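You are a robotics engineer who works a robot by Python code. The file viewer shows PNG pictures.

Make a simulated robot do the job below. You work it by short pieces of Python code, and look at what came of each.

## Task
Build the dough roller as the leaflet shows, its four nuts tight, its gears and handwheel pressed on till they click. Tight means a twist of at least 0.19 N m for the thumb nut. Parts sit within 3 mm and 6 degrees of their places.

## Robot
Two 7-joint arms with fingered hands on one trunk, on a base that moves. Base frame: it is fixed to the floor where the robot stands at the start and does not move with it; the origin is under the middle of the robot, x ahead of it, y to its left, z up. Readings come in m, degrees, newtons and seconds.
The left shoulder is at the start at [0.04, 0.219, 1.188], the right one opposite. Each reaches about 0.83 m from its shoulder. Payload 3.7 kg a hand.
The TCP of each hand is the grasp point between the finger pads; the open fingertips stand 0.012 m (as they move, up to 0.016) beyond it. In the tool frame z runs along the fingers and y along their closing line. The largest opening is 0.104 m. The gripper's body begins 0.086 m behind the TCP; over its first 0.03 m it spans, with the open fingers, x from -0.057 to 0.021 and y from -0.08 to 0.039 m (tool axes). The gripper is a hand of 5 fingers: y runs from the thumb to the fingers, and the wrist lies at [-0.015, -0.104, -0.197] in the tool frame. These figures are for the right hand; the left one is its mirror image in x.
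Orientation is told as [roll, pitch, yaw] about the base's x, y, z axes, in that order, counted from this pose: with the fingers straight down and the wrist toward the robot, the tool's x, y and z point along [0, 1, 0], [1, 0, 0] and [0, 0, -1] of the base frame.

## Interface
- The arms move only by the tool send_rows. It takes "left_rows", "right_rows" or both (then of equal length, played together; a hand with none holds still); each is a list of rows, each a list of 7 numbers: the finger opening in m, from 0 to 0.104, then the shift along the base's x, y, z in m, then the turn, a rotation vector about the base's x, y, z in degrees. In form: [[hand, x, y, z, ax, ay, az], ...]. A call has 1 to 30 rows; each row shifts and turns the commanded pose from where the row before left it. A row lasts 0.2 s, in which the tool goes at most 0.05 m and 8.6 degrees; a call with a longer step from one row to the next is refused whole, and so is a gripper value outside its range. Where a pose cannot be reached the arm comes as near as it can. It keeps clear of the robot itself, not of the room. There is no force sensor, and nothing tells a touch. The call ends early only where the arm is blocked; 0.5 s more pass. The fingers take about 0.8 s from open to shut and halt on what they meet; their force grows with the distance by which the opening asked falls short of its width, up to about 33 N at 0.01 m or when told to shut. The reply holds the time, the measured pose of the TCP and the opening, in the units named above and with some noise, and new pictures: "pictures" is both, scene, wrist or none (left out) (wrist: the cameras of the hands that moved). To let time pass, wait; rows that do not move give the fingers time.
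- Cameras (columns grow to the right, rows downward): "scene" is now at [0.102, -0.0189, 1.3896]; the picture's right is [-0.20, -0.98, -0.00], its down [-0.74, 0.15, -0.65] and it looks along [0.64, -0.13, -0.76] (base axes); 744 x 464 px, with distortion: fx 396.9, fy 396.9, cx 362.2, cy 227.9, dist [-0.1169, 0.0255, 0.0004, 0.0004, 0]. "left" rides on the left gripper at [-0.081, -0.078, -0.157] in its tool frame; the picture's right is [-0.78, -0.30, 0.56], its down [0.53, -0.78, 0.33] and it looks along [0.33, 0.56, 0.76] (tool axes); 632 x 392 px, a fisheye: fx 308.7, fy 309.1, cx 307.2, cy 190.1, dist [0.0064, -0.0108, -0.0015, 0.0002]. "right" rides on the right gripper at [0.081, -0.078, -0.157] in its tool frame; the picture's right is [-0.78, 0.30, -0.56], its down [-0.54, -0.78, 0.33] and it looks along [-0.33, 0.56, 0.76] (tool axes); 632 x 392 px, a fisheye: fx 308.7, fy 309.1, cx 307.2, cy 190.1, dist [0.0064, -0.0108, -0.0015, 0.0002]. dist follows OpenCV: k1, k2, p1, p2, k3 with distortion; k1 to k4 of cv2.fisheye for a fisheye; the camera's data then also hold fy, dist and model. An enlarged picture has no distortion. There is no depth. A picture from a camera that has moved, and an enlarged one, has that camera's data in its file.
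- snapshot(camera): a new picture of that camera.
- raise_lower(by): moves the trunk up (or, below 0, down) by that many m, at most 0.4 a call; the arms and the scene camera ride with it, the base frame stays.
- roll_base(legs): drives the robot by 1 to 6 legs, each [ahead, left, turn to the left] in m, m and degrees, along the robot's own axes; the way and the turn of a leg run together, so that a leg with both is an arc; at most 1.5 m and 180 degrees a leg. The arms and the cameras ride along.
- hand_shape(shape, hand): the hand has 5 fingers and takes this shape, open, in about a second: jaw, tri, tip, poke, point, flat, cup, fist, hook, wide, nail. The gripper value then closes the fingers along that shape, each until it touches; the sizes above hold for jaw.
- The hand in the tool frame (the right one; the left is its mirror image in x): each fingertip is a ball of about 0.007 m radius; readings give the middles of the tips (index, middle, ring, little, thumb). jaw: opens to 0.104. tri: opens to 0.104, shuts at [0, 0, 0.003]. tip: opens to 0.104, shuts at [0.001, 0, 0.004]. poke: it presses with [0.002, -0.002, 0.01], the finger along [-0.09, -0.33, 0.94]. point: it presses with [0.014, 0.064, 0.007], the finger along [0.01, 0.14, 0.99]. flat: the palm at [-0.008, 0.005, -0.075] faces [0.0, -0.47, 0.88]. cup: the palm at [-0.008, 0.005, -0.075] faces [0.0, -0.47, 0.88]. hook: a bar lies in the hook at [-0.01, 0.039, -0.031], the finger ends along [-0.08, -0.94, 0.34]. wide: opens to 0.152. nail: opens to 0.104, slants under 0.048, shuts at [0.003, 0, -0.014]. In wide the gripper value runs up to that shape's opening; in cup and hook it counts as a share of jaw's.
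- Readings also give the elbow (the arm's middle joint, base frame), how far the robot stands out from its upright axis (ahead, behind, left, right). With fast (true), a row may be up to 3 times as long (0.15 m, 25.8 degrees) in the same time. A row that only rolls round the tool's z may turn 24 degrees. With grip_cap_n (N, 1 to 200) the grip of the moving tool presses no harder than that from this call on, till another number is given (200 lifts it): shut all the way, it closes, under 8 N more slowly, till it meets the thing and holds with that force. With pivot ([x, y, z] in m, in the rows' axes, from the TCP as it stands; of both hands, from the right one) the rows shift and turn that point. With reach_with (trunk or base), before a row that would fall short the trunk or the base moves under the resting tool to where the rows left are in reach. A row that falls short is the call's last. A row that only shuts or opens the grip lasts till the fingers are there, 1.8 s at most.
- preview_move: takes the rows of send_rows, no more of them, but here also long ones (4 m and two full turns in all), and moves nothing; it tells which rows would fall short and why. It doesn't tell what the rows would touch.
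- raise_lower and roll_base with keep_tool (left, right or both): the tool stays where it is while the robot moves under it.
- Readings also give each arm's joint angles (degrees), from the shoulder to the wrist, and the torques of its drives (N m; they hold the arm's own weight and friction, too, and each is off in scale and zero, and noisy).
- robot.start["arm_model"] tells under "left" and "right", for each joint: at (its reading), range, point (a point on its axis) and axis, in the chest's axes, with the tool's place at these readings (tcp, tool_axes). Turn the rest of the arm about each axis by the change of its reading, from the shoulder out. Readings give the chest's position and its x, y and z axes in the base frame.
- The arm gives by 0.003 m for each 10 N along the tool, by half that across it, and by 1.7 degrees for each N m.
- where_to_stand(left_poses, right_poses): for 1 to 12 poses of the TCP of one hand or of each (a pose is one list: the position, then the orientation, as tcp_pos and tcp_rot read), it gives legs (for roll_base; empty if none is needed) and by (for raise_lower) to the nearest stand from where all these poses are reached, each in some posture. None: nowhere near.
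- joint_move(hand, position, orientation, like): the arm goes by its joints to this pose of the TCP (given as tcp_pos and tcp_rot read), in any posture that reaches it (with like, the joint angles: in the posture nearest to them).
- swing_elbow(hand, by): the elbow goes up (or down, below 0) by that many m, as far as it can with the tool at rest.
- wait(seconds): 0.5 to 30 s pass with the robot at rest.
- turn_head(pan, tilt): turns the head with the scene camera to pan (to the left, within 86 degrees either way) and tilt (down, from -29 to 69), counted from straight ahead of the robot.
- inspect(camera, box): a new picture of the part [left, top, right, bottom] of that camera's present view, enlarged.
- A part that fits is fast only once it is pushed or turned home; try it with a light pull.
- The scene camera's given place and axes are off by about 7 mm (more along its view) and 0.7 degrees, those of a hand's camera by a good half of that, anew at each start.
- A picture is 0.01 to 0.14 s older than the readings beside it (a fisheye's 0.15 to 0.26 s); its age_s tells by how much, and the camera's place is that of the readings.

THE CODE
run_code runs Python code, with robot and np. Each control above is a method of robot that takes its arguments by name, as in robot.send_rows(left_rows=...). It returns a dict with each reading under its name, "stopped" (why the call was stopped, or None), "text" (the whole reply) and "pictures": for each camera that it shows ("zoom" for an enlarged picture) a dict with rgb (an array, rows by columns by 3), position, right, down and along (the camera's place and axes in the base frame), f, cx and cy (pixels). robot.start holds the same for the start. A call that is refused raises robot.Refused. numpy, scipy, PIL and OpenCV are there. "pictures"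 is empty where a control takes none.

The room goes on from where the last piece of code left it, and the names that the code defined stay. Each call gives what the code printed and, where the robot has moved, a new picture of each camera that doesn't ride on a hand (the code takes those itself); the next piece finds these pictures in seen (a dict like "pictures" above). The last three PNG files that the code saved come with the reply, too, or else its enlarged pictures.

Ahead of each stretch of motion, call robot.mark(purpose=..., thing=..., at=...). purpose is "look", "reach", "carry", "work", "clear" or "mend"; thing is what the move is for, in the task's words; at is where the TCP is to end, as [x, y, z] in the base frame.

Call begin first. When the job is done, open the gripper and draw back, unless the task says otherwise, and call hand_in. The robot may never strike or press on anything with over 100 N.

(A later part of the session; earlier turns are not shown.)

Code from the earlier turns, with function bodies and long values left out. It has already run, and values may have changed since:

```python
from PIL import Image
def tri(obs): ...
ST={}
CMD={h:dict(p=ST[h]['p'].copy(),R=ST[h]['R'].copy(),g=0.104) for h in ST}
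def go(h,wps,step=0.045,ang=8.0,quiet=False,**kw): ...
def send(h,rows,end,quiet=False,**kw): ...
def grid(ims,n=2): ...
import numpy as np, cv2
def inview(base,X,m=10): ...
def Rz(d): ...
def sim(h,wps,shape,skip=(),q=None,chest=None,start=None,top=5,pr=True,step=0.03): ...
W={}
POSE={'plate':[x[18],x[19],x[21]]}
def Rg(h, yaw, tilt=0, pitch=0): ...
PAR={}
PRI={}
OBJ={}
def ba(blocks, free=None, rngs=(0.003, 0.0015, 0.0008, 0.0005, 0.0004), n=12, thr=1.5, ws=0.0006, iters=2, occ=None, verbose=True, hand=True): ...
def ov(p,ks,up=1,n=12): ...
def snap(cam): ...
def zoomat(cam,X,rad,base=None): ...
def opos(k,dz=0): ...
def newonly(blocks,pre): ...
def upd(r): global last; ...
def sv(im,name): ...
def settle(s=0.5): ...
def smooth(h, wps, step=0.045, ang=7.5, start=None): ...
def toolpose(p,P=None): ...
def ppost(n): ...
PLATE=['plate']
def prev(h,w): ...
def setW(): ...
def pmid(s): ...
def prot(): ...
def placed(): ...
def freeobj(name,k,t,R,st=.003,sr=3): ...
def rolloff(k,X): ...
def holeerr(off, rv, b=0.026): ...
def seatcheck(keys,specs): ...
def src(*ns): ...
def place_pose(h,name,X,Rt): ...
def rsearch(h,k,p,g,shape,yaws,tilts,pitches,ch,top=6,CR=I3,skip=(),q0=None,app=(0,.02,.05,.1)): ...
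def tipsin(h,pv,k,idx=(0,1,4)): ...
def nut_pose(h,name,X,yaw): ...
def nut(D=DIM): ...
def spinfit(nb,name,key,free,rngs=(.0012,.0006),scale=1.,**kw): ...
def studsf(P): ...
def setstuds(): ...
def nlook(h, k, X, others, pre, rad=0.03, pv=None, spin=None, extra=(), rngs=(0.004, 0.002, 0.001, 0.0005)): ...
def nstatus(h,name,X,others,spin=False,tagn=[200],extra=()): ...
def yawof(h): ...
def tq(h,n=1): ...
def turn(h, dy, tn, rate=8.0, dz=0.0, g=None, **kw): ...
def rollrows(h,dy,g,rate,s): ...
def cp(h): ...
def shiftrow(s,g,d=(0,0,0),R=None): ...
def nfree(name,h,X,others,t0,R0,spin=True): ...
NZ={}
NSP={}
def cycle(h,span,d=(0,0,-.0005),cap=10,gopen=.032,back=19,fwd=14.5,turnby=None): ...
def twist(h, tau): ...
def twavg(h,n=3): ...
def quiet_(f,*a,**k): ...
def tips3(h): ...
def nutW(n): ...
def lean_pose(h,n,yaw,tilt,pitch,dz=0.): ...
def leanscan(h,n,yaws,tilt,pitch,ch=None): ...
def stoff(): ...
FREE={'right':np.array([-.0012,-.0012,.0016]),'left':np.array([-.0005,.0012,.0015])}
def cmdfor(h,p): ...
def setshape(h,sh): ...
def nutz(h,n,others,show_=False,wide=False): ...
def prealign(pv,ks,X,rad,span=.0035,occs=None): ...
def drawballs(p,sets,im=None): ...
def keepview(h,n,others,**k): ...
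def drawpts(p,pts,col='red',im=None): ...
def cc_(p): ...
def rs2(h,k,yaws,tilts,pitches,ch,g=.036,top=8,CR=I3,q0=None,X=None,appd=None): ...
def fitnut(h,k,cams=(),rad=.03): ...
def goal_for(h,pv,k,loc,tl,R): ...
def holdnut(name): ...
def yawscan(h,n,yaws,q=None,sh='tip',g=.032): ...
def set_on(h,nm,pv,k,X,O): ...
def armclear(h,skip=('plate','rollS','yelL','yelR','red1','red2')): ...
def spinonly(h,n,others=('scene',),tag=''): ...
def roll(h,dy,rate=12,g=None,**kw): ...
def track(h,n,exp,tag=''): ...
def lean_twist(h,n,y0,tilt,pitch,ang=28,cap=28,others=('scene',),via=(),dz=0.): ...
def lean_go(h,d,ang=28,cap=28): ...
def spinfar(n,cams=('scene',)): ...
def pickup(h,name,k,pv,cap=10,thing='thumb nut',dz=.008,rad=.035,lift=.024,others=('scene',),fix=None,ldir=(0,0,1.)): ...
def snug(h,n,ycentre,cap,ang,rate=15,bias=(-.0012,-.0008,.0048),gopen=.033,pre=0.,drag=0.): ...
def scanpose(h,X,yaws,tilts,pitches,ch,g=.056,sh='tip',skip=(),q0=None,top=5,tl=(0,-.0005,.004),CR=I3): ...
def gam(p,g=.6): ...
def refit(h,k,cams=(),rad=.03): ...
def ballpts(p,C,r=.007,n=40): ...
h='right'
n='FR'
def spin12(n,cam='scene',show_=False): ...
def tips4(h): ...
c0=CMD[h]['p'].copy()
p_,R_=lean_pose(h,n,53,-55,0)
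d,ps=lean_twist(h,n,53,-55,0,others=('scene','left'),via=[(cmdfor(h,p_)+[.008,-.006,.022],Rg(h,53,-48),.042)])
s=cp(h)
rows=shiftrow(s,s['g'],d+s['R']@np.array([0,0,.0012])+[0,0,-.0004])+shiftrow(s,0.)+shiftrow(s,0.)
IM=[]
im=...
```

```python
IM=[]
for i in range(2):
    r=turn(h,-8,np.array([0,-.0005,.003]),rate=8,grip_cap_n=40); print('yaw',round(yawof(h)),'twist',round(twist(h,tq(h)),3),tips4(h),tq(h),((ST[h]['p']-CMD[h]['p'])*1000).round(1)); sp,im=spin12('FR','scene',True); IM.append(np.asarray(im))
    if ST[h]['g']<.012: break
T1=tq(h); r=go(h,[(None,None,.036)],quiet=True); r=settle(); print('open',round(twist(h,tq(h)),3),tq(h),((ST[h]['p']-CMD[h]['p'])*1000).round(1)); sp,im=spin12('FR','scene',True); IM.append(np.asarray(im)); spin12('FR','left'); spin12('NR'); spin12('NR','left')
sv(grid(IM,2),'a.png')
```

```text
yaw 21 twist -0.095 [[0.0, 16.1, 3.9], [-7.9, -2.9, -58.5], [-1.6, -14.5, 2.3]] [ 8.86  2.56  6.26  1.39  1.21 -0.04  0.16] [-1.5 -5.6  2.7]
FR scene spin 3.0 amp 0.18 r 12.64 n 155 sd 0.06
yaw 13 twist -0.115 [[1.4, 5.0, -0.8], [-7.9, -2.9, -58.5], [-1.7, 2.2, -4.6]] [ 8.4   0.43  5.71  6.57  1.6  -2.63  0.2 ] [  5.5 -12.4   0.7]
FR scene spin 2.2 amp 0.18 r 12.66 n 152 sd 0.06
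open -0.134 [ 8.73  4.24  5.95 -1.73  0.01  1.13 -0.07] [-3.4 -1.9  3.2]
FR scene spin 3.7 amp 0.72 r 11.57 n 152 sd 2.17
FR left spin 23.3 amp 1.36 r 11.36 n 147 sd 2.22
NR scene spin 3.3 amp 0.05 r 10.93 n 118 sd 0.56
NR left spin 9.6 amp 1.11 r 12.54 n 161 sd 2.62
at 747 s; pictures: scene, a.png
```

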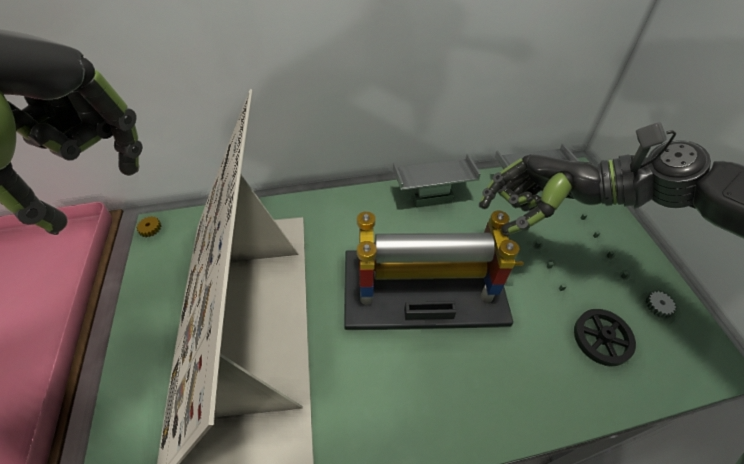

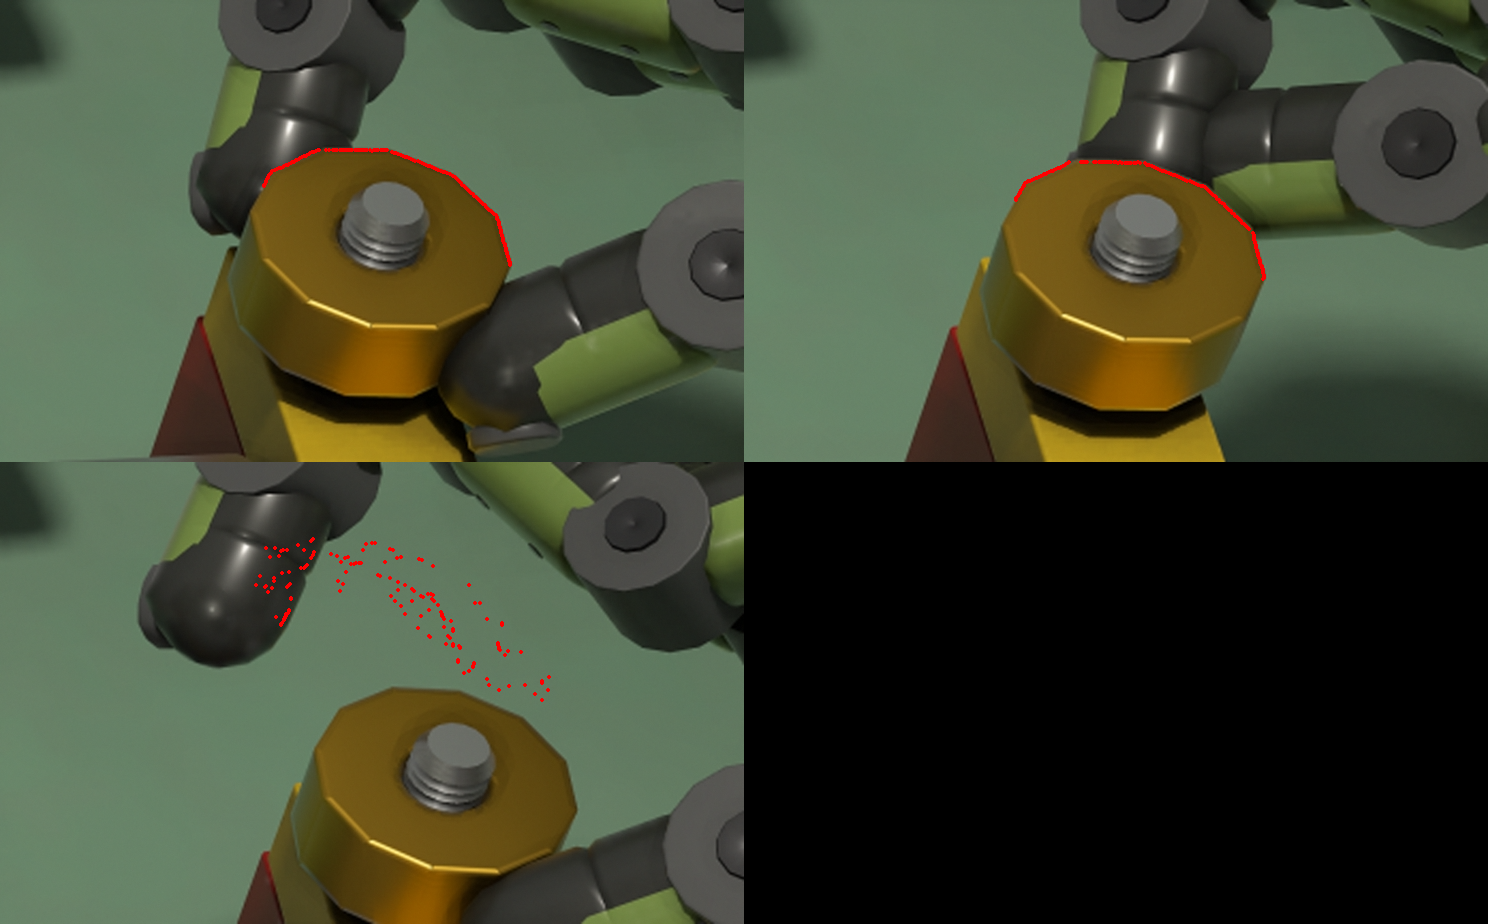

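```python
B={c:snap(c) for c in('scene','left','right')}
zs=[zoomat('scene',opos(PLATE[0],.06),.16,B['scene']),zoomat('left',opos(PLATE[0],.06),.15,B['left']),zoomat('right',ppost('FR')-[0,0,.02],.06,B['right']),zoomat('left',ppost('FR')-[0,0,.02],.05,B['left'])]
sv(grid([ov(zs[0],[PLATE[0],'studs'],n=6),ov(zs[1],[PLATE[0],'studs'],n=6),ov(zs[2],['studs'],n=6),ov(zs[3],['studs'],n=6)],2),'a.png'); print(tips4(h)); print(PLATE, OBJ[PLATE[0]][1], OBJ['studs'][1]); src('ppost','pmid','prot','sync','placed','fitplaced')
```

```text
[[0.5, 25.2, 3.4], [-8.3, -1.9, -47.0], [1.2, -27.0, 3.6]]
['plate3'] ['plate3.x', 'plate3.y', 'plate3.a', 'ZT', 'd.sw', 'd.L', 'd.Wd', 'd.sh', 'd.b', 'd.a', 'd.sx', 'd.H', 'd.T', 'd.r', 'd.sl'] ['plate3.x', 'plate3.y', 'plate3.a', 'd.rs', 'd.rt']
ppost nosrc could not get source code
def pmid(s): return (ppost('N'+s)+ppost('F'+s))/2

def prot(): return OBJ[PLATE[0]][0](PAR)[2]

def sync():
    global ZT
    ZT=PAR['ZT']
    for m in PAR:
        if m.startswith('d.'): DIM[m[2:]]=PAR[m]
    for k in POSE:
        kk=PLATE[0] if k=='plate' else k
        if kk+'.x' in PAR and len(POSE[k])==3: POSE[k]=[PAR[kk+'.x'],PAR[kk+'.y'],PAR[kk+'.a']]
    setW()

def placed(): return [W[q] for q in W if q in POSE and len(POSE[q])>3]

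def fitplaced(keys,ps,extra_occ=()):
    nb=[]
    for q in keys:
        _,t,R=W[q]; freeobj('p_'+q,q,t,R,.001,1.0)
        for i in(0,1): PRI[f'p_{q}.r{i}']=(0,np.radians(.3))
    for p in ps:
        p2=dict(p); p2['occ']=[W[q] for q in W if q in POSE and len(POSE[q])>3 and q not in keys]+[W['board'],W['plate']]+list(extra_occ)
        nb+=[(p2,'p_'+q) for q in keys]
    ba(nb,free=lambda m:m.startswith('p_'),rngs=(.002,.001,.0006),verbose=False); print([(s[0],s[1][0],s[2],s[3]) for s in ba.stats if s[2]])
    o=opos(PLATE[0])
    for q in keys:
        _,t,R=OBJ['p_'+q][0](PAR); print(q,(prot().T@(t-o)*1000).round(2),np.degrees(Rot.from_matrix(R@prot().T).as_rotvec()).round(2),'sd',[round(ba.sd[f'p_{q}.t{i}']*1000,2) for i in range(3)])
at 747 s; pictures: a.png
```

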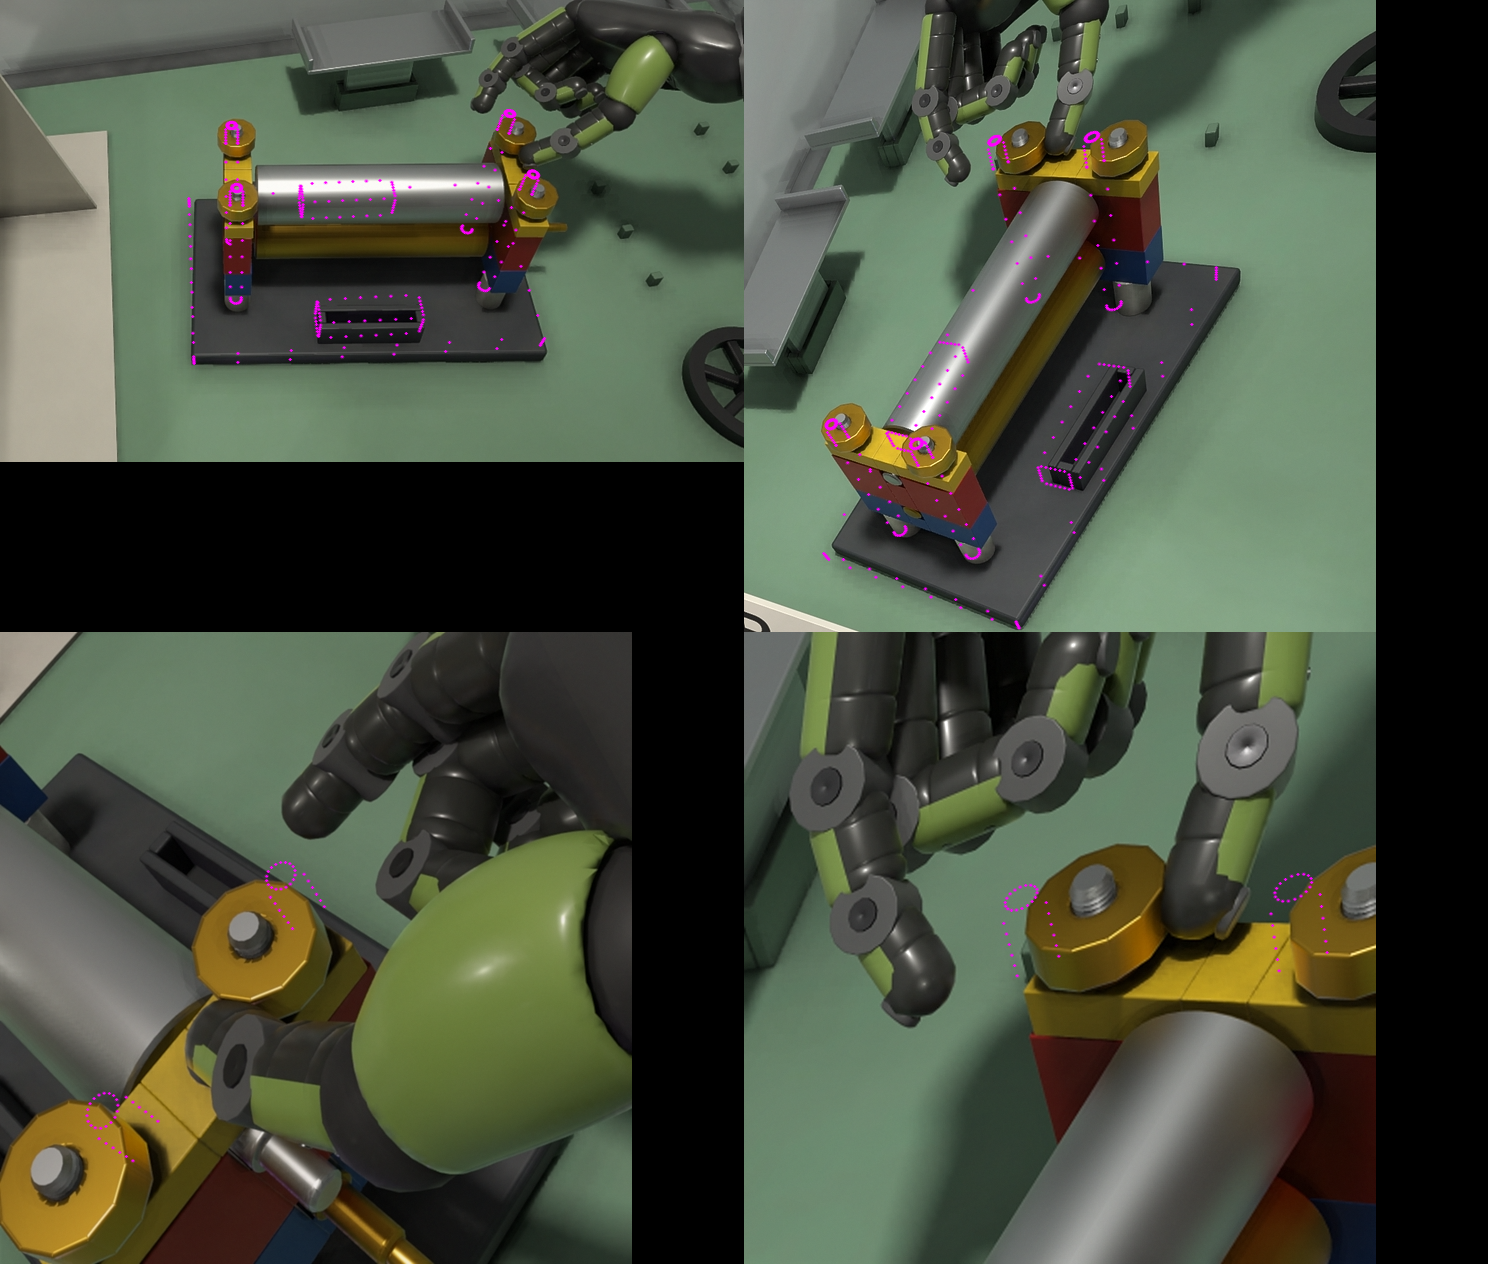

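```python
pl=PLATE[0]
def moveplate(old):
    new=[PAR[pl+q] for q in('.x','.y','.a')]; Q=Rz(new[2]-old[2]); o=np.array([old[0],old[1],0]); nw=np.array([new[0],new[1],0])
    for k,v in POSE.items():
        if len(v)>3:
            t=nw+Q@(np.array([v[0],v[1],0])-o); POSE[k]=[t[0],t[1],v[2]+new[2]-old[2],v[3]]
    POSE['plate']=new; setW()
    for k in list(OBJ):
        if k.startswith('p_'):
            _,t,R=OBJ[k][0](PAR); freeobj(k,k[2:],nw+Q@(t-o),Q@R,.0003,.3)
    for k in NSP: NSP[k]=(NSP[k]+new[2]-old[2])%30
def fitplate(B,rngs=(.004,.002,.001,.0006),s=.004):
    for q,sd in(('.x',s),('.y',s),('.a',s*500)): PRI[pl+q]=(PAR[pl+q],sd)
    nb=[]; ps=[]
    for c,b in B.items():
        for X_,rad,k in((opos(pl,.02),.14,pl),(pmid('L')-[0,0,.005],.045,'studs'),(pmid('R')-[0,0,.005],.045,'studs')):
            if not inview(b,X_,3): continue
            p=zoomat(c,X_,rad,b); p['occ']=placed()+[W['board']]; p['ks']=[k]; nb.append((p,k)); ps.append(p)
    ba(nb,free=newonly(nb,[pl+'.']),rngs=rngs,verbose=False,n=8); print([(s[0][:5],s[1][0],s[2],s[3]) for s in ba.stats if s[2]]); print([round(PAR[pl+q],4) for q in('.x','.y','.a')]); return ps
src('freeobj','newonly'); print([k for k in OBJ if k.startswith('p_')])
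old=[PAR[pl+q] for q in('.x','.y','.a')]
zt=ppost('FR')[2]; c1=cc_(zs[0]); c2=cc_(zs[1]); pts={'FR':tri([(c1,517,128),(c2,1021-744,135)]),'NR':tri([(c1,538,190),(c2,1120-744,132)]),'FL':tri([(c1,236,127),(c2,843-744,419)]),'NL':tri([(c1,237,191),(c2,928-744,445)])}
for k,v in pts.items(): print(k,v,ppost(k))
```

```text
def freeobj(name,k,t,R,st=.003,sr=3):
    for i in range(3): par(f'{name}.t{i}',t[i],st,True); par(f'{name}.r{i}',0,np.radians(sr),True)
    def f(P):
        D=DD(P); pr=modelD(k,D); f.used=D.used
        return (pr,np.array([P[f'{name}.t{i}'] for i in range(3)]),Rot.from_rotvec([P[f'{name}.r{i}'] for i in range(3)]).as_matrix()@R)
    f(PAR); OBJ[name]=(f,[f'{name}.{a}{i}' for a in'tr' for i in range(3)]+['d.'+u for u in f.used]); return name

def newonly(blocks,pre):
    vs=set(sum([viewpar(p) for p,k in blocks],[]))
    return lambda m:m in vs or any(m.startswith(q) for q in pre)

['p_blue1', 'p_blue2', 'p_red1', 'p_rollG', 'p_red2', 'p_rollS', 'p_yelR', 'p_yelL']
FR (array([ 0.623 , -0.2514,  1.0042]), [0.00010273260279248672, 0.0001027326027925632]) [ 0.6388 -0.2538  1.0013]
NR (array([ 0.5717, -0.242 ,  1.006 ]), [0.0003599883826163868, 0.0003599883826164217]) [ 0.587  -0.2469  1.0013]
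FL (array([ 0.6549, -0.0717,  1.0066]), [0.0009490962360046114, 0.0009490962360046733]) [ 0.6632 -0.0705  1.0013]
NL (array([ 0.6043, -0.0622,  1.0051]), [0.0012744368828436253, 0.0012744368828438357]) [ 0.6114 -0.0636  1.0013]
at 747 s; pictures: none, as the robot has not moved
```

```python
PAR[pl+'.x']=old[0]-.0072; PAR[pl+'.y']=old[1]+.0005; PAR[pl+'.a']=old[2]-2.4; moveplate(old); old2=[PAR[pl+q] for q in('.x','.y','.a')]
B={c:snap(c) for c in('scene','left','right')}; ps=fitplate(B,rngs=(.005,.003,.0015,.0008,.0005)); moveplate(old2); print(np.array(POSE['plate'])-old)
sv(grid([np.asarray(Image.fromarray(ov(p,p['ks'],n=6)).resize((520,int(520*p['rgb'].shape[0]/p['rgb'].shape[1])))) for p in ps],3),'a.png')
for n_ in('FR','NR','NL','FL'):
    for cam in('scene','left'): spin12(n_,cam)
```

```text
[('plate', 's', 217, 0.27), ('studs', 's', 52, 0.08), ('studs', 's', 61, 0.03), ('plate', 'l', 224, 0.3), ('studs', 'l', 52, 0.04), ('studs', 'l', 60, 0.06), ('plate', 'r', 185, 0.41), ('studs', 'r', 51, 0.12), ('studs', 'r', 61, 0.08)]
[0.6176, -0.159, -10.3294]
[-0.0075 -0.0003 -2.7408]
FR scene spin 30.0 amp 0.17 r 12.54 n 160 sd 0.05
FR left spin 0.1 amp 0.18 r 12.41 n 161 sd 0.04
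NR scene spin 4.1 amp 0.17 r 12.4 n 143 sd 0.04
NR left spin 3.5 amp 0.15 r 12.83 n 146 sd 0.05
NL scene spin 1.1 amp 0.19 r 12.8 n 128 sd 0.09
NL left spin 0.1 amp 0.16 r 12.69 n 152 sd 0.05
FL scene spin 28.9 amp 0.18 r 12.61 n 160 sd 0.04
FL left spin 28.9 amp 0.17 r 12.56 n 161 sd 0.04
at 747 s; pictures: a.png
```

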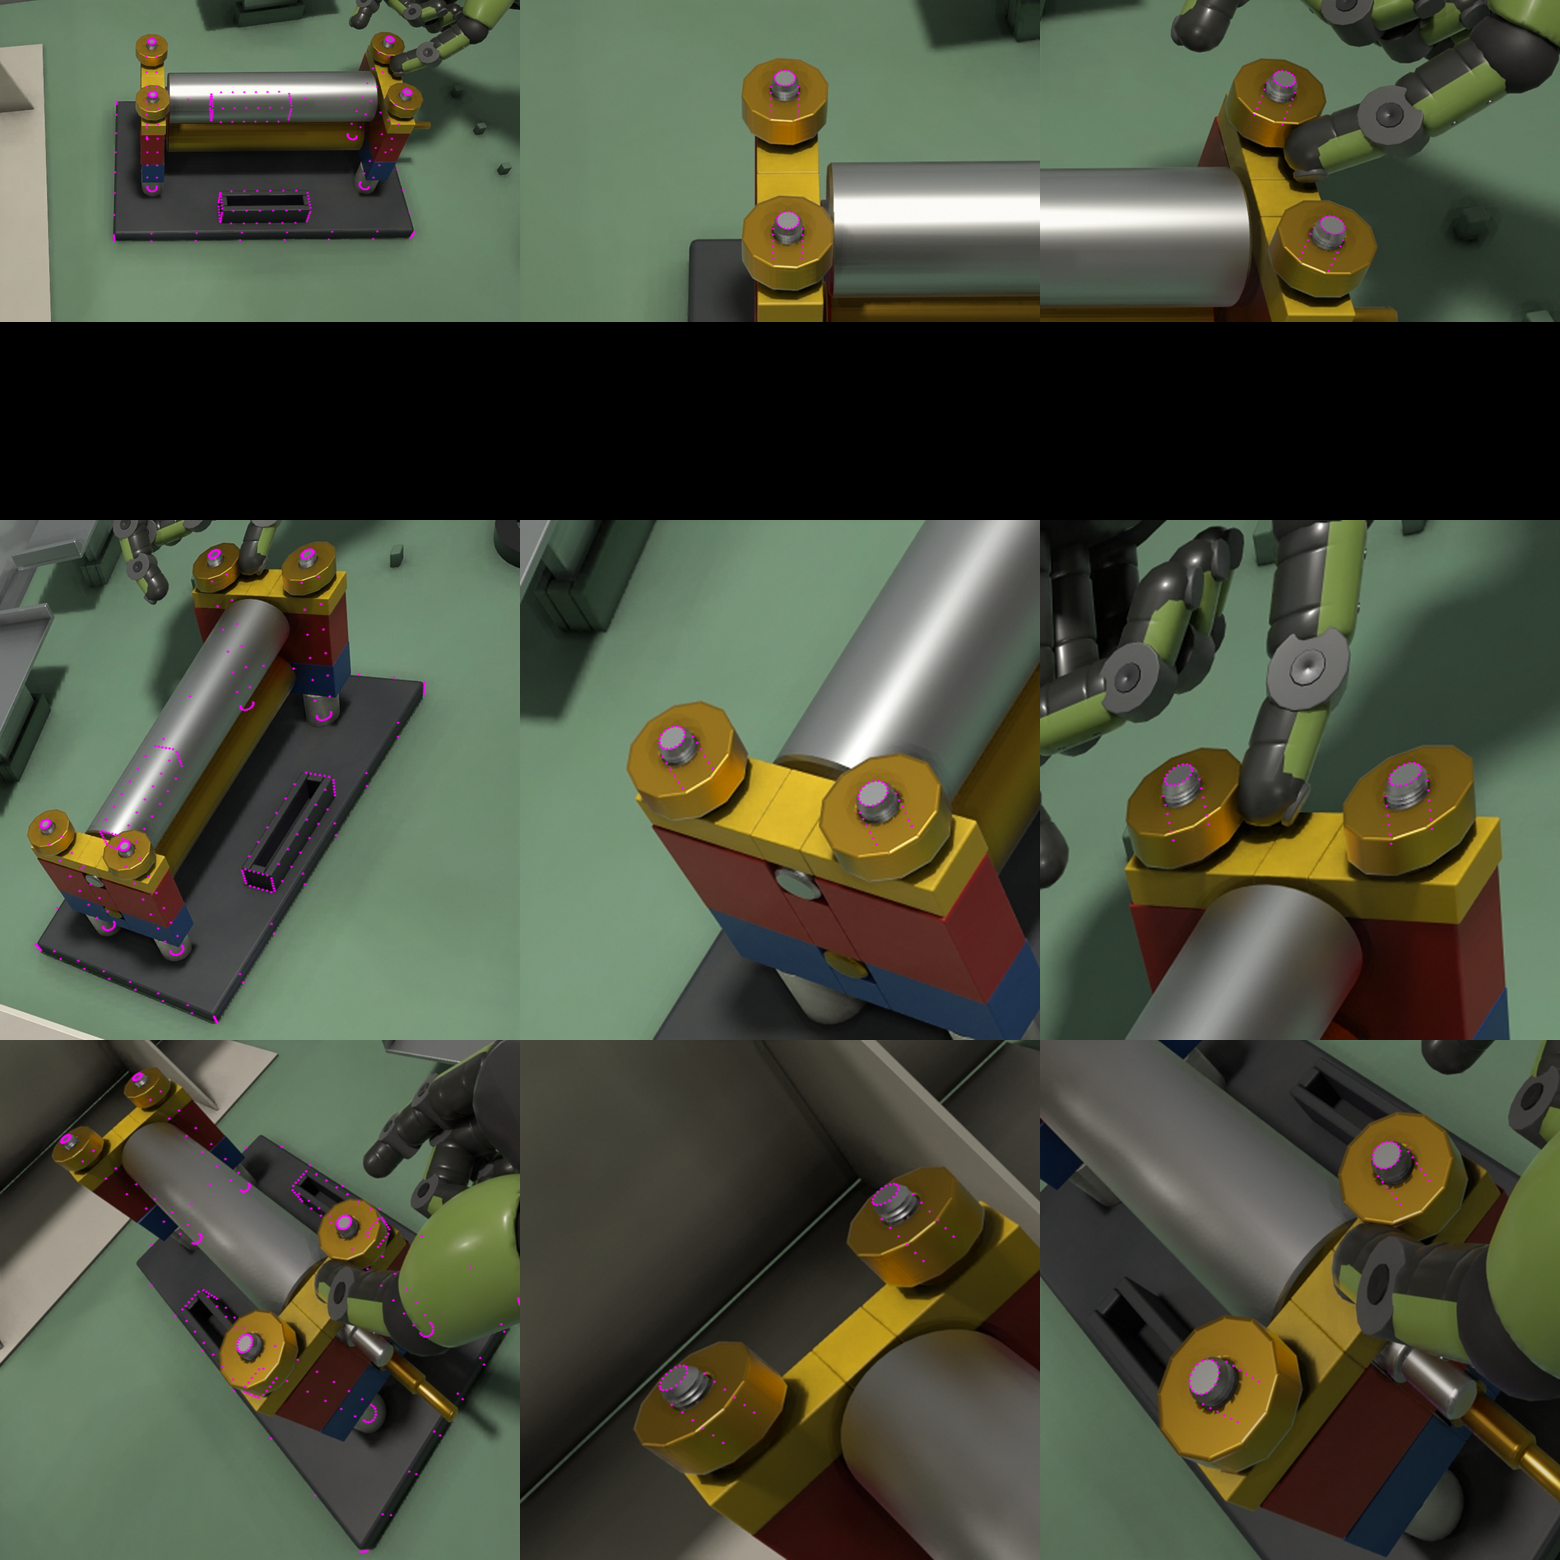

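```python
NSP.update(FR=0.05,NR=3.8,NL=.6,FL=28.9); NZ['FR']=-.0204; nutW('FR'); PRI[pl+'.x']=(PAR[pl+'.x'],.0005); PRI[pl+'.y']=(PAR[pl+'.y'],.0005); PRI[pl+'.a']=(PAR[pl+'.a'],.2)
for t,ys in((-50,range(50,-41,-10)),(-58,range(30,-21,-10)),(50,range(150,79,-10))):
    print('tilt',t); leanscan('right','NR',ys,t,0)
```

```text
tilt -50
50 [ 72.  73. -81.  90. 145. -76. -29.] margin 19 0.0 [(-11, 'nut@FR', 'ring'), (-5, 'plate', 'ring'), (0, 'yelR', 'little'), (6, 'rollS', 'indextip')]
40 [ 70.  79. -81.  96. 146. -66. -25.] margin 18 0.0 [(-5, 'nut@FR', 'ring'), (3, 'plate', 'ring'), (5, 'rollS', 'indextip'), (5, 'yelR', 'thumbtip')]
30 [ 69.  85. -82. 103. 146. -55. -20.] margin 18 0.0 [(4, 'nut@FR', 'ring'), (4, 'rollS', 'indextip'), (4, 'yelR', 'thumbtip'), (10, 'plate', 'index')]
20 [ 67.  91. -83. 110. 145. -45. -16.] margin 19 0.0 [(3, 'rollS', 'indextip'), (4, 'nut@FR', 'index'), (4, 'yelR', 'thumbtip'), (6, 'plate', 'index')]
10 [ 66.  96. -83. 117. 142. -33.  -9.] margin 22 0.0001 [(0, 'nut@FR', 'index'), (3, 'rollS', 'indextip'), (4, 'plate', 'index'), (4, 'yelR', 'indextip')]
0 [ 62. 100. -83. 125. 135. -21.   3.] margin 19 0.0 [(-2, 'nut@FR', 'index'), (4, 'yelR', 'indextip'), (5, 'rollS', 'indextip'), (6, 'plate', 'index')]
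-10 [ 45. 104. -70. 132. 113.  -7.  30.] margin 12 0.0001 [(0, 'nut@FR', 'index'), (4, 'yelR', 'indextip'), (7, 'rollS', 'indextip'), (8, 'plate', 'index')]
-20 [ -1. 118. -39. 138. 125.  21.  30.] margin 6 0.0 [(3, 'nut@FR', 'index'), (4, 'yelR', 'indextip'), (10, 'plate', 'thumbtip'), (11, 'rollS', 'indextip')]
-30 [-11. 124. -34. 144. 140.  37.  23.] margin 0 0.0032 [(4, 'yelR', 'indextip'), (8, 'nut@FR', 'index'), (10, 'plate', 'thumbtip'), (14, 'rollS', 'indextip')]
-40 [-21. 127. -28. 144. 149.  48.  25.] margin 0 0.0317 [(4, 'yelR', 'indextip'), (10, 'plate', 'thumbtip'), (13, 'nut@FR', 'indextip'), (15, 'red2', 'thumbtip')]
tilt -58
30 [ 65.  83. -82.  99. 155. -59. -24.] margin 9 0.0 [(3, 'nut@FR', 'index'), (4, 'rollS', 'indextip'), (4, 'yelR', 'thumbtip'), (7, 'plate', 'index')]
20 [ 63.  89. -82. 106. 157. -47. -23.] margin 7 0.0 [(1, 'nut@FR', 'index'), (3, 'plate', 'index'), (3, 'rollS', 'indextip'), (4, 'yelR', 'thumbtip')]
10 [ 61.  95. -83. 113. 159. -35. -22.] margin 5 0.0 [(-1, 'nut@FR', 'index'), (2, 'plate', 'index'), (3, 'rollS', 'indextip'), (4, 'yelR', 'indextip')]
0 [ 62.  99. -86. 121. 161. -23. -21.] margin 3 0.0 [(-2, 'nut@FR', 'index'), (4, 'yelR', 'indextip'), (5, 'plate', 'index'), (5, 'rollS', 'indextip')]
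-10 [ 63. 103. -91. 128. 162.  -9. -19.] margin 2 0.0001 [(0, 'nut@FR', 'index'), (4, 'yelR', 'indextip'), (7, 'rollS', 'indextip'), (8, 'plate', 'index')]
-20 [ 63. 105. -93. 135. 162.   5. -17.] margin 2 0.0001 [(4, 'nut@FR', 'index'), (4, 'yelR', 'indextip'), (10, 'plate', 'thumbtip'), (11, 'rollS', 'indextip')]
tilt 50
150 [  53.   79.  -58.  101.  142.  -83. -153.] margin 19 0.0 [(3, 'yelR', 'thumbtip'), (10, 'plate', 'thumbtip'), (13, 'nut@FR', 'thumbtip'), (14, 'red2', 'thumbtip')]
140 [  50.   85.  -58.  107.  144.  -72. -150.] margin 20 0.0 [(3, 'yelR', 'thumbtip'), (10, 'plate', 'thumbtip'), (14, 'red2', 'thumbtip'), (15, 'nut@FR', 'thumbtip')]
130 [  48.   91.  -59.  114.  147.  -60. -148.] margin 17 0.0 [(4, 'yelR', 'thumbtip'), (10, 'plate', 'thumbtip'), (15, 'red2', 'thumbtip'), (17, 'rollS', 'thumbtip')]
120 [  46.   96.  -61.  121.  148.  -47. -144.] margin 16 0.0 [(5, 'yelR', 'thumbtip'), (10, 'plate', 'thumbtip'), (15, 'red2', 'thumbtip'), (18, 'rollS', 'thumbtip')]
110 [  45.  101.  -62.  127.  147.  -34. -139.] margin 17 0.0001 [(6, 'yelR', 'thumbtip'), (10, 'plate', 'thumbtip'), (16, 'red2', 'thumbtip'), (20, 'rollS', 'thumbtip')]
100 [  41.  104.  -61.  134.  142.  -21. -130.] margin 10 0.0 [(7, 'yelR', 'thumbtip'), (10, 'plate', 'thumbtip'), (17, 'red2', 'thumbtip'), (17, 'rollS', 'indextip')]
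90 [  24.  108.  -49.  140.  131.   -5. -113.] margin 4 0.0002 [(8, 'yelR', 'thumbtip'), (10, 'plate', 'thumbtip'), (14, 'rollS', 'indextip'), (17, 'red2', 'thumbtip')]
80 [  -1.  118.  -32.  144.  133.   16. -106.] margin 0 0.0088 [(9, 'yelR', 'thumbtip'), (10, 'plate', 'thumbtip'), (11, 'rollS', 'indextip'), (18, 'red2', 'thumbtip')]
at 747 s; pictures: none, as the robot has not moved
```

```python
n='NR'; c0=CMD[h]['p'].copy(); p_,R_=lean_pose(h,n,140,50,0); cN=cmdfor(h,p_); ex=prot()[:,0]
via=[(c0-ex*.003+[0,0,.012],None,None),(c0-ex*.012+[0,-.004,.04],Rg(h,25,-42),.04),(cN+[.0,-.012,.06],Rg(h,85,0),.042),(cN+[-.006,-.008,.03],Rg(h,135,42),.04)]
ww=smooth(h,via+[(cN,R_,.036)]); q,end,o,e=sim(h,ww+[(cN,Rz(-26)@R_,None)],'tip',skip=(),top=9); print(len(ww),prev(h,ww))
```

```text
right n 50 ikerr 0.000 q [  66.   98.  -80.  124.  143.  -42. -138.] elbow [ 0.23 -0.51  1.2 ] [(1, 'yelR', 'thumbtip', 44), (5, 'nut@NR', 'thumbtip', 44), (10, 'nut@FR', 'thumbtip', 0), (11, 'plate', 'thumbtip', 0), (13, 'red2', 'thumbtip', 44), (14, 'rollS', 'thumbtip', 44), (46, 'rollG', 'thumbtip', 44), (54, 'blue2', 'thumbtip', 44), (54, 'rightwall', 'upper', 46)]
23 every row is in reach
at 747 s; pictures: scene
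```

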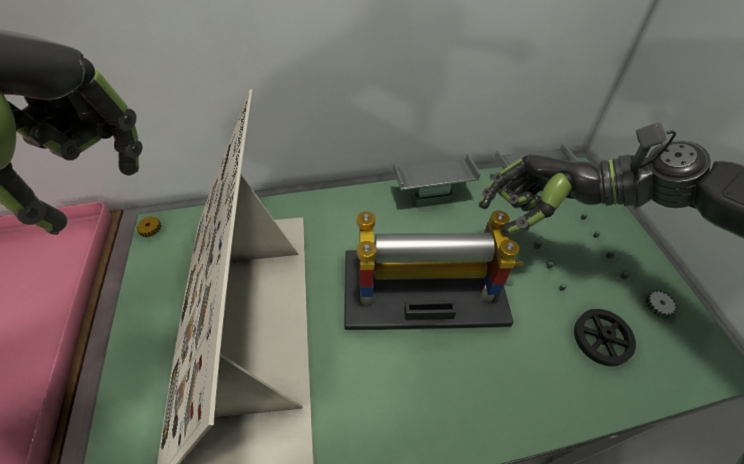

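```python
robot.mark(purpose='reach',thing='thumb nut',at=p_.round(4).tolist())
ww=smooth(h,via+[(cN+[0,0,.007],R_,.037)]); go(h,ww,ang=8.5,quiet=True); settle(); print(last['right_joint angles'],tips4(h))
e,ps=quiet_(nutz,h,n,('scene','left'),True,wide=True); want=p_-ppost(n)-[0,0,NZ[n]]; d=want-e; print('fix',d*1000)
```

```text
[67.0, 86.5, -75.1, 108.4, 145.8, -71.2, -150.4] [[0.5, 25.2, 3.4], [-8.3, -3.2, -46.8], [0.1, -27.0, 3.2]]
prealign 0.16 [-1.4 -1.4 -3.8 -0.1  0.1  0.4]
NUT z -20.37 xy [-0.05  0.07] spin 3.4 tcp-nut [-5.34 -5.53 18.28] yaw 139.8 tq [ 7.37  3.68  5.83 -0.36  0.99 -0.01  0.19] tp-read [-1.6 -1.5 -1.4]
fix [ 3.2311  3.7975 -5.6504]
at 753 s; pictures: scene, a.png
```

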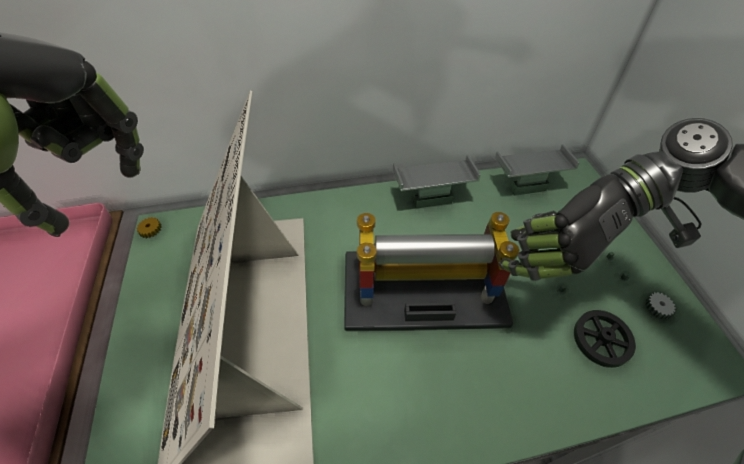

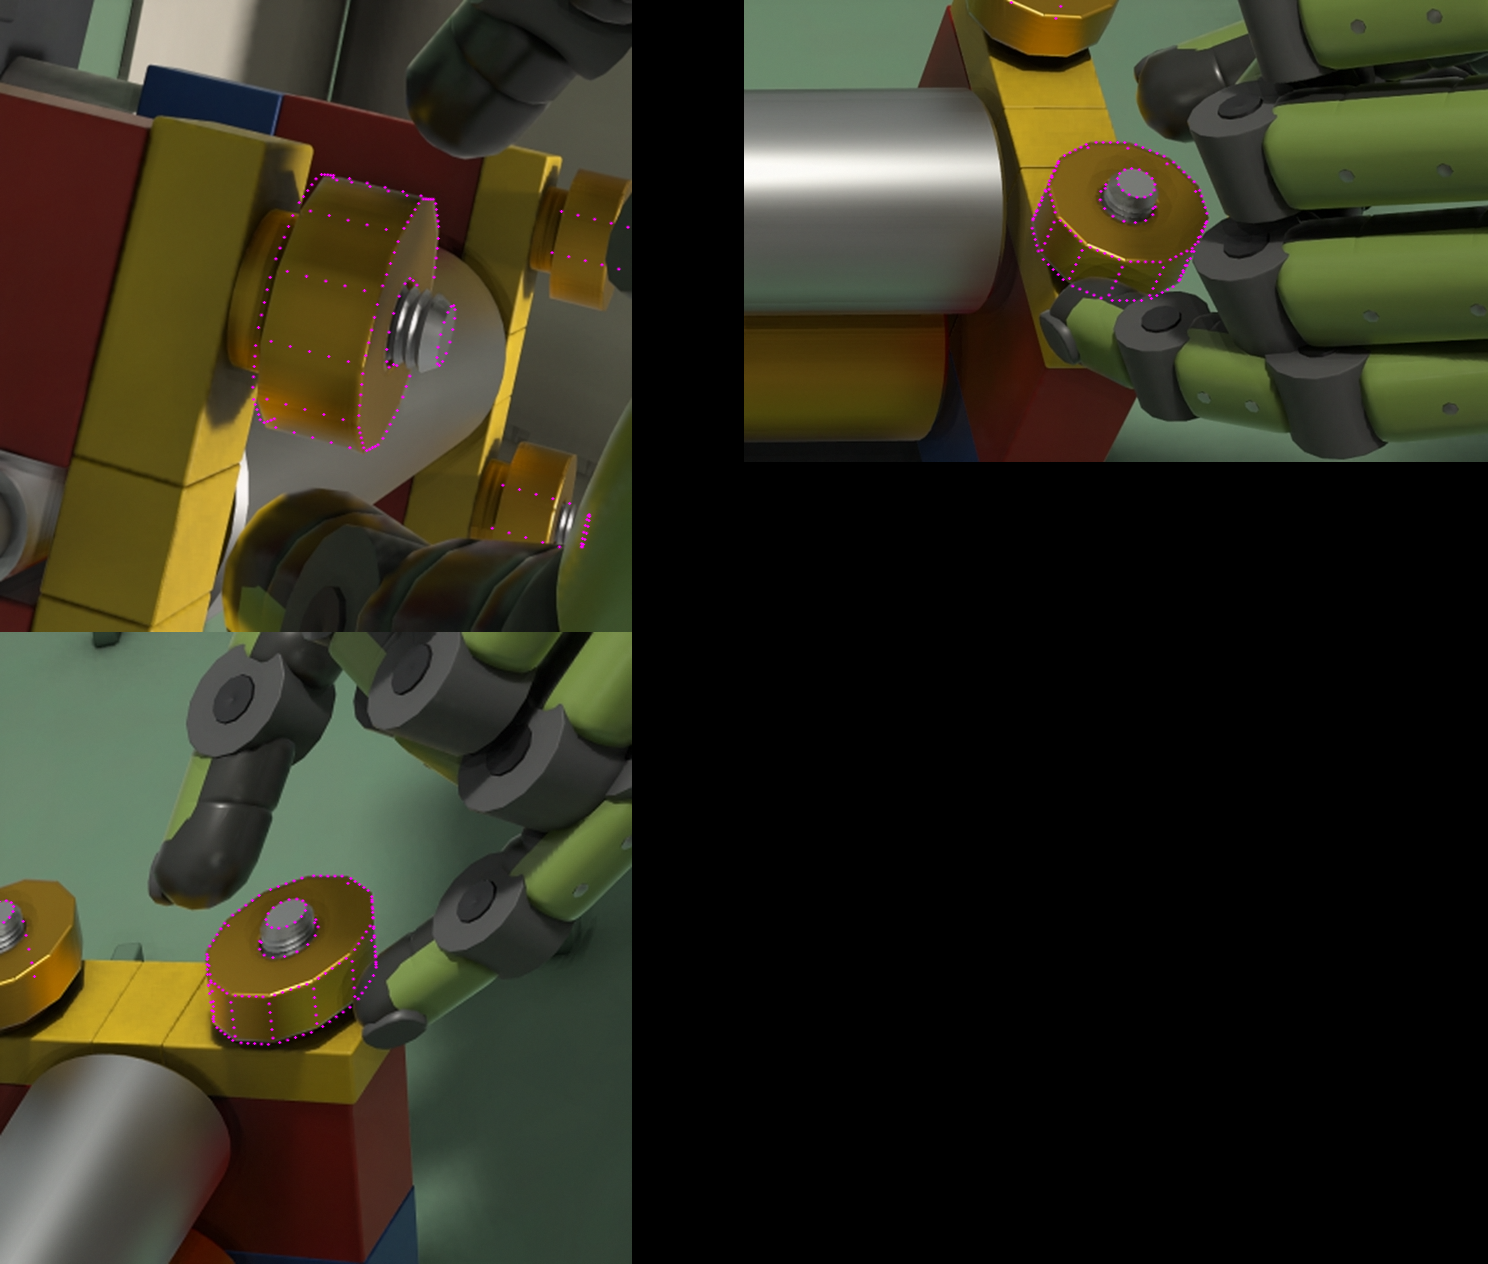

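```python
s=cp(h); dd=d+s['R']@np.array([0,0,.0015])+[0,0,.0006]; r=go(h,[(CMD[h]['p']+dd,None,None)],quiet=True); settle()
e,ps=quiet_(nutz,h,n,('scene','left'),True,wide=True); d=want-e; tp,tR=toolpose(ps[0]); print('fix',d*1000,'nut in tool',(tR.T@(ppost(n)+[0,0,NZ[n]+.0103]-tp)*1000).round(1),tips4(h),tq(h))
```

```text
prealign 0.19 [-3.7 -1.7 -4.3 -0.2  0.4  0.6]
NUT z -20.33 xy [-0.01  0.06] spin 3.0 tcp-nut [-1.76  0.11 12.21] yaw 139.9 tq [ 7.65  4.67  5.84 -0.18  1.    0.    0.14] tp-read [-1.8 -1.8 -2.4]
fix [-0.3452 -1.84    0.413 ] nut in tool [ 0.8 -1.5  2. ] [[0.5, 25.2, 3.4], [-8.3, -3.2, -46.8], [0.1, -27.0, 3.2]] [ 7.65  4.67  5.84 -0.18  1.    0.    0.14]
at 754 s; pictures: scene, a.png
```

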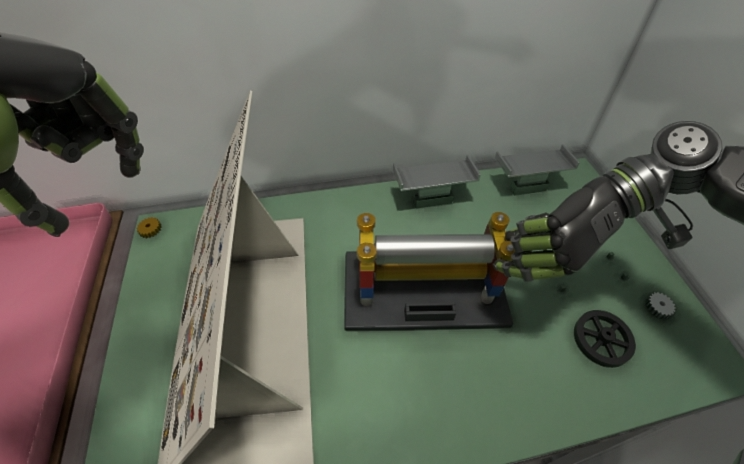

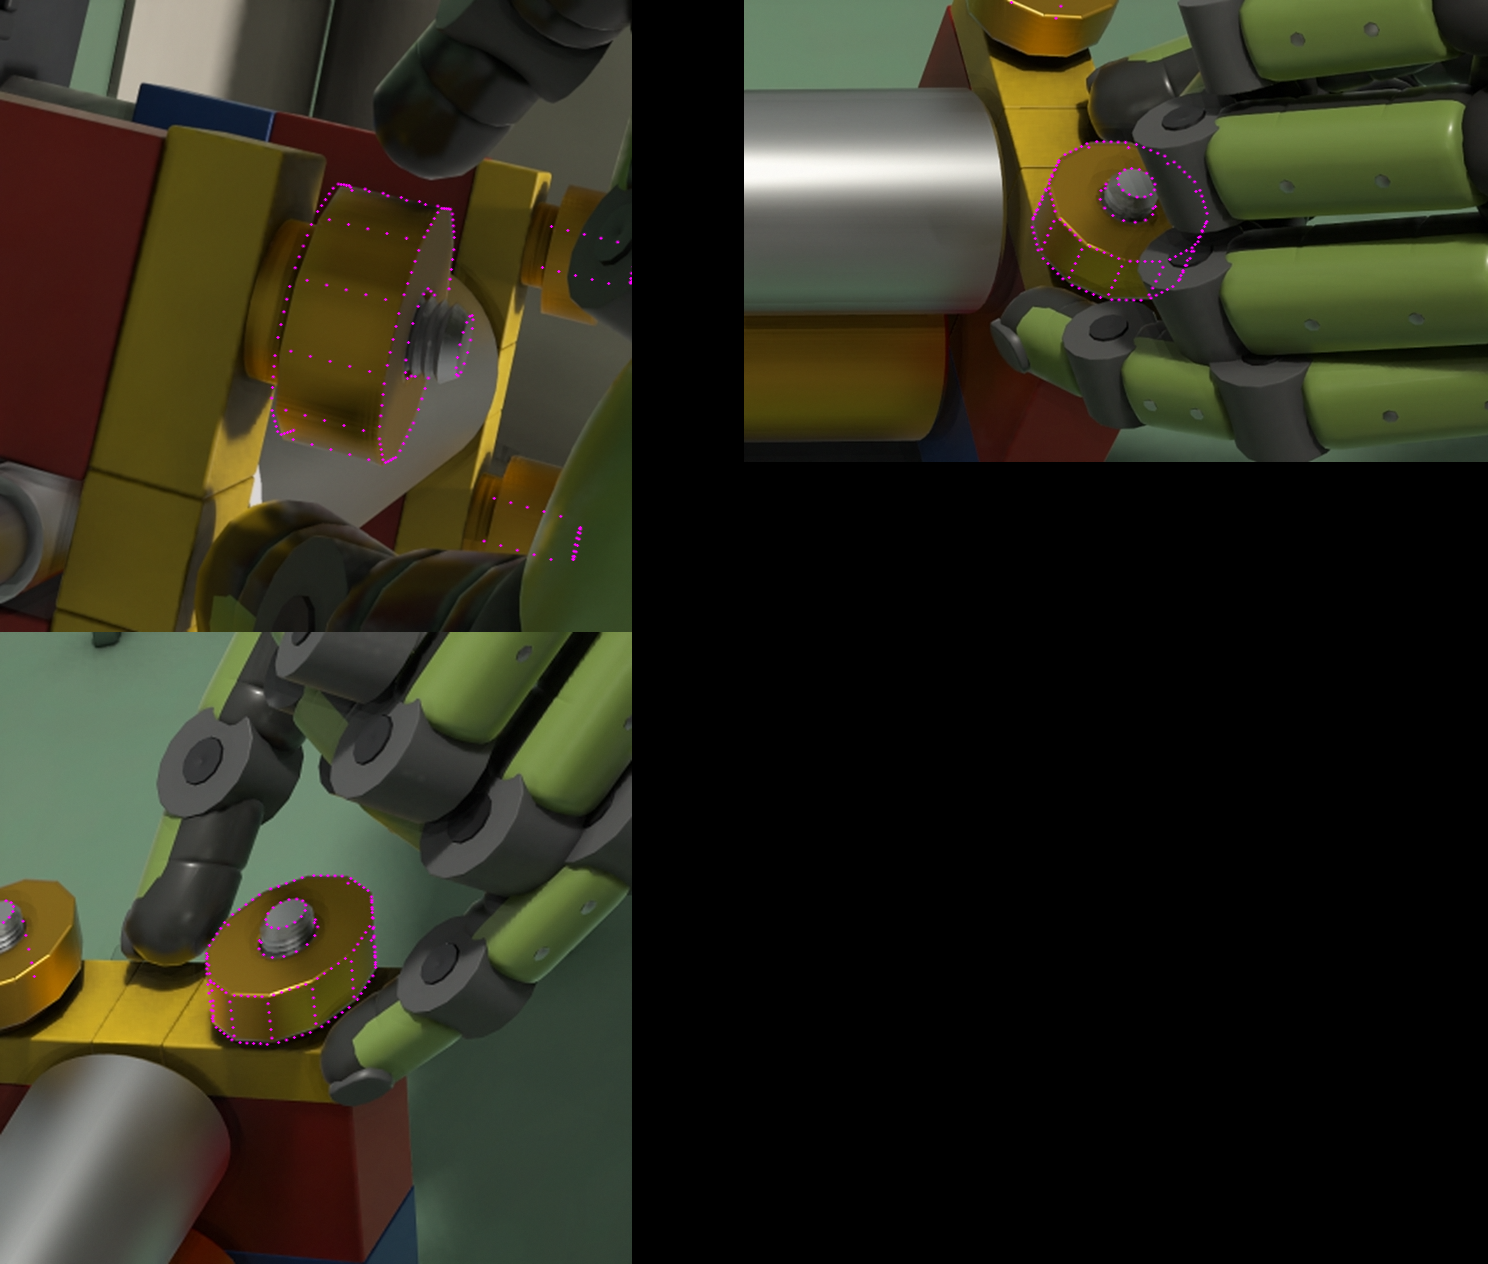

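```python
robot.mark(purpose='work',thing='thumb nut',at=ST[h]['p'].round(4).tolist())
s=cp(h); rows=shiftrow(s,0.,s['R']@np.array([0,-.0009,-.0003]))+shiftrow(s,0.)+shiftrow(s,0.); r=send(h,rows,s,quiet=True,grip_cap_n=28); print('grip',tips4(h),tq(h),ST[h]['g'],((ST[h]['p']-CMD[h]['p'])*1000).round(1)); IM=[]
sp,im=spin12('NR','left',True); IM.append(np.asarray(im))
for i in range(3):
    r=turn(h,-8,np.array([0,-.0005,.0025]),rate=8); print('yaw',round(yawof(h)),'twist',round(twist(h,tq(h)),3),tips4(h),tq(h),((ST[h]['p']-CMD[h]['p'])*1000).round(1)); sp,im=spin12('NR','left',True); IM.append(np.asarray(im))
    if ST[h]['g']<.014 or np.linalg.norm((ST[h]['p']-CMD[h]['p']-FREE[h]))>.0055: break
sv(grid(IM,2),'a.png')
```

```text
grip [[0.7, 14.4, 3.0], [-7.1, -3.0, -55.2], [-1.3, -11.8, 1.9]] [ 6.33  7.12  4.65 -0.13  0.62 -2.02  0.43] 0.0155 [2.3 1.9 2.2]
NR left spin 2.9 amp 0.18 r 10.48 n 142 sd 0.19
yaw 132 twist 0.241 [[0.7, 14.4, 3.0], [-7.4, -1.4, -59.3], [-2.7, -13.0, 1.7]] [ 5.24  8.06  4.38  0.42  0.87 -2.08  0.44] [2.4 1.5 2.4]
NR left spin 5.3 amp 0.08 r 9.15 n 150 sd 0.21
yaw 124 twist 0.159 [[1.3, 12.3, 1.8], [-7.4, -1.4, -59.3], [-1.3, -12.4, 2.4]] [ 3.03  8.82  2.66  2.29  0.78 -3.04  0.55] [6.4 2.2 1.4]
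NR left spin 23.6 amp 0.54 r 17.6 n 128 sd 0.83
at 757 s; pictures: scene, a.png
```

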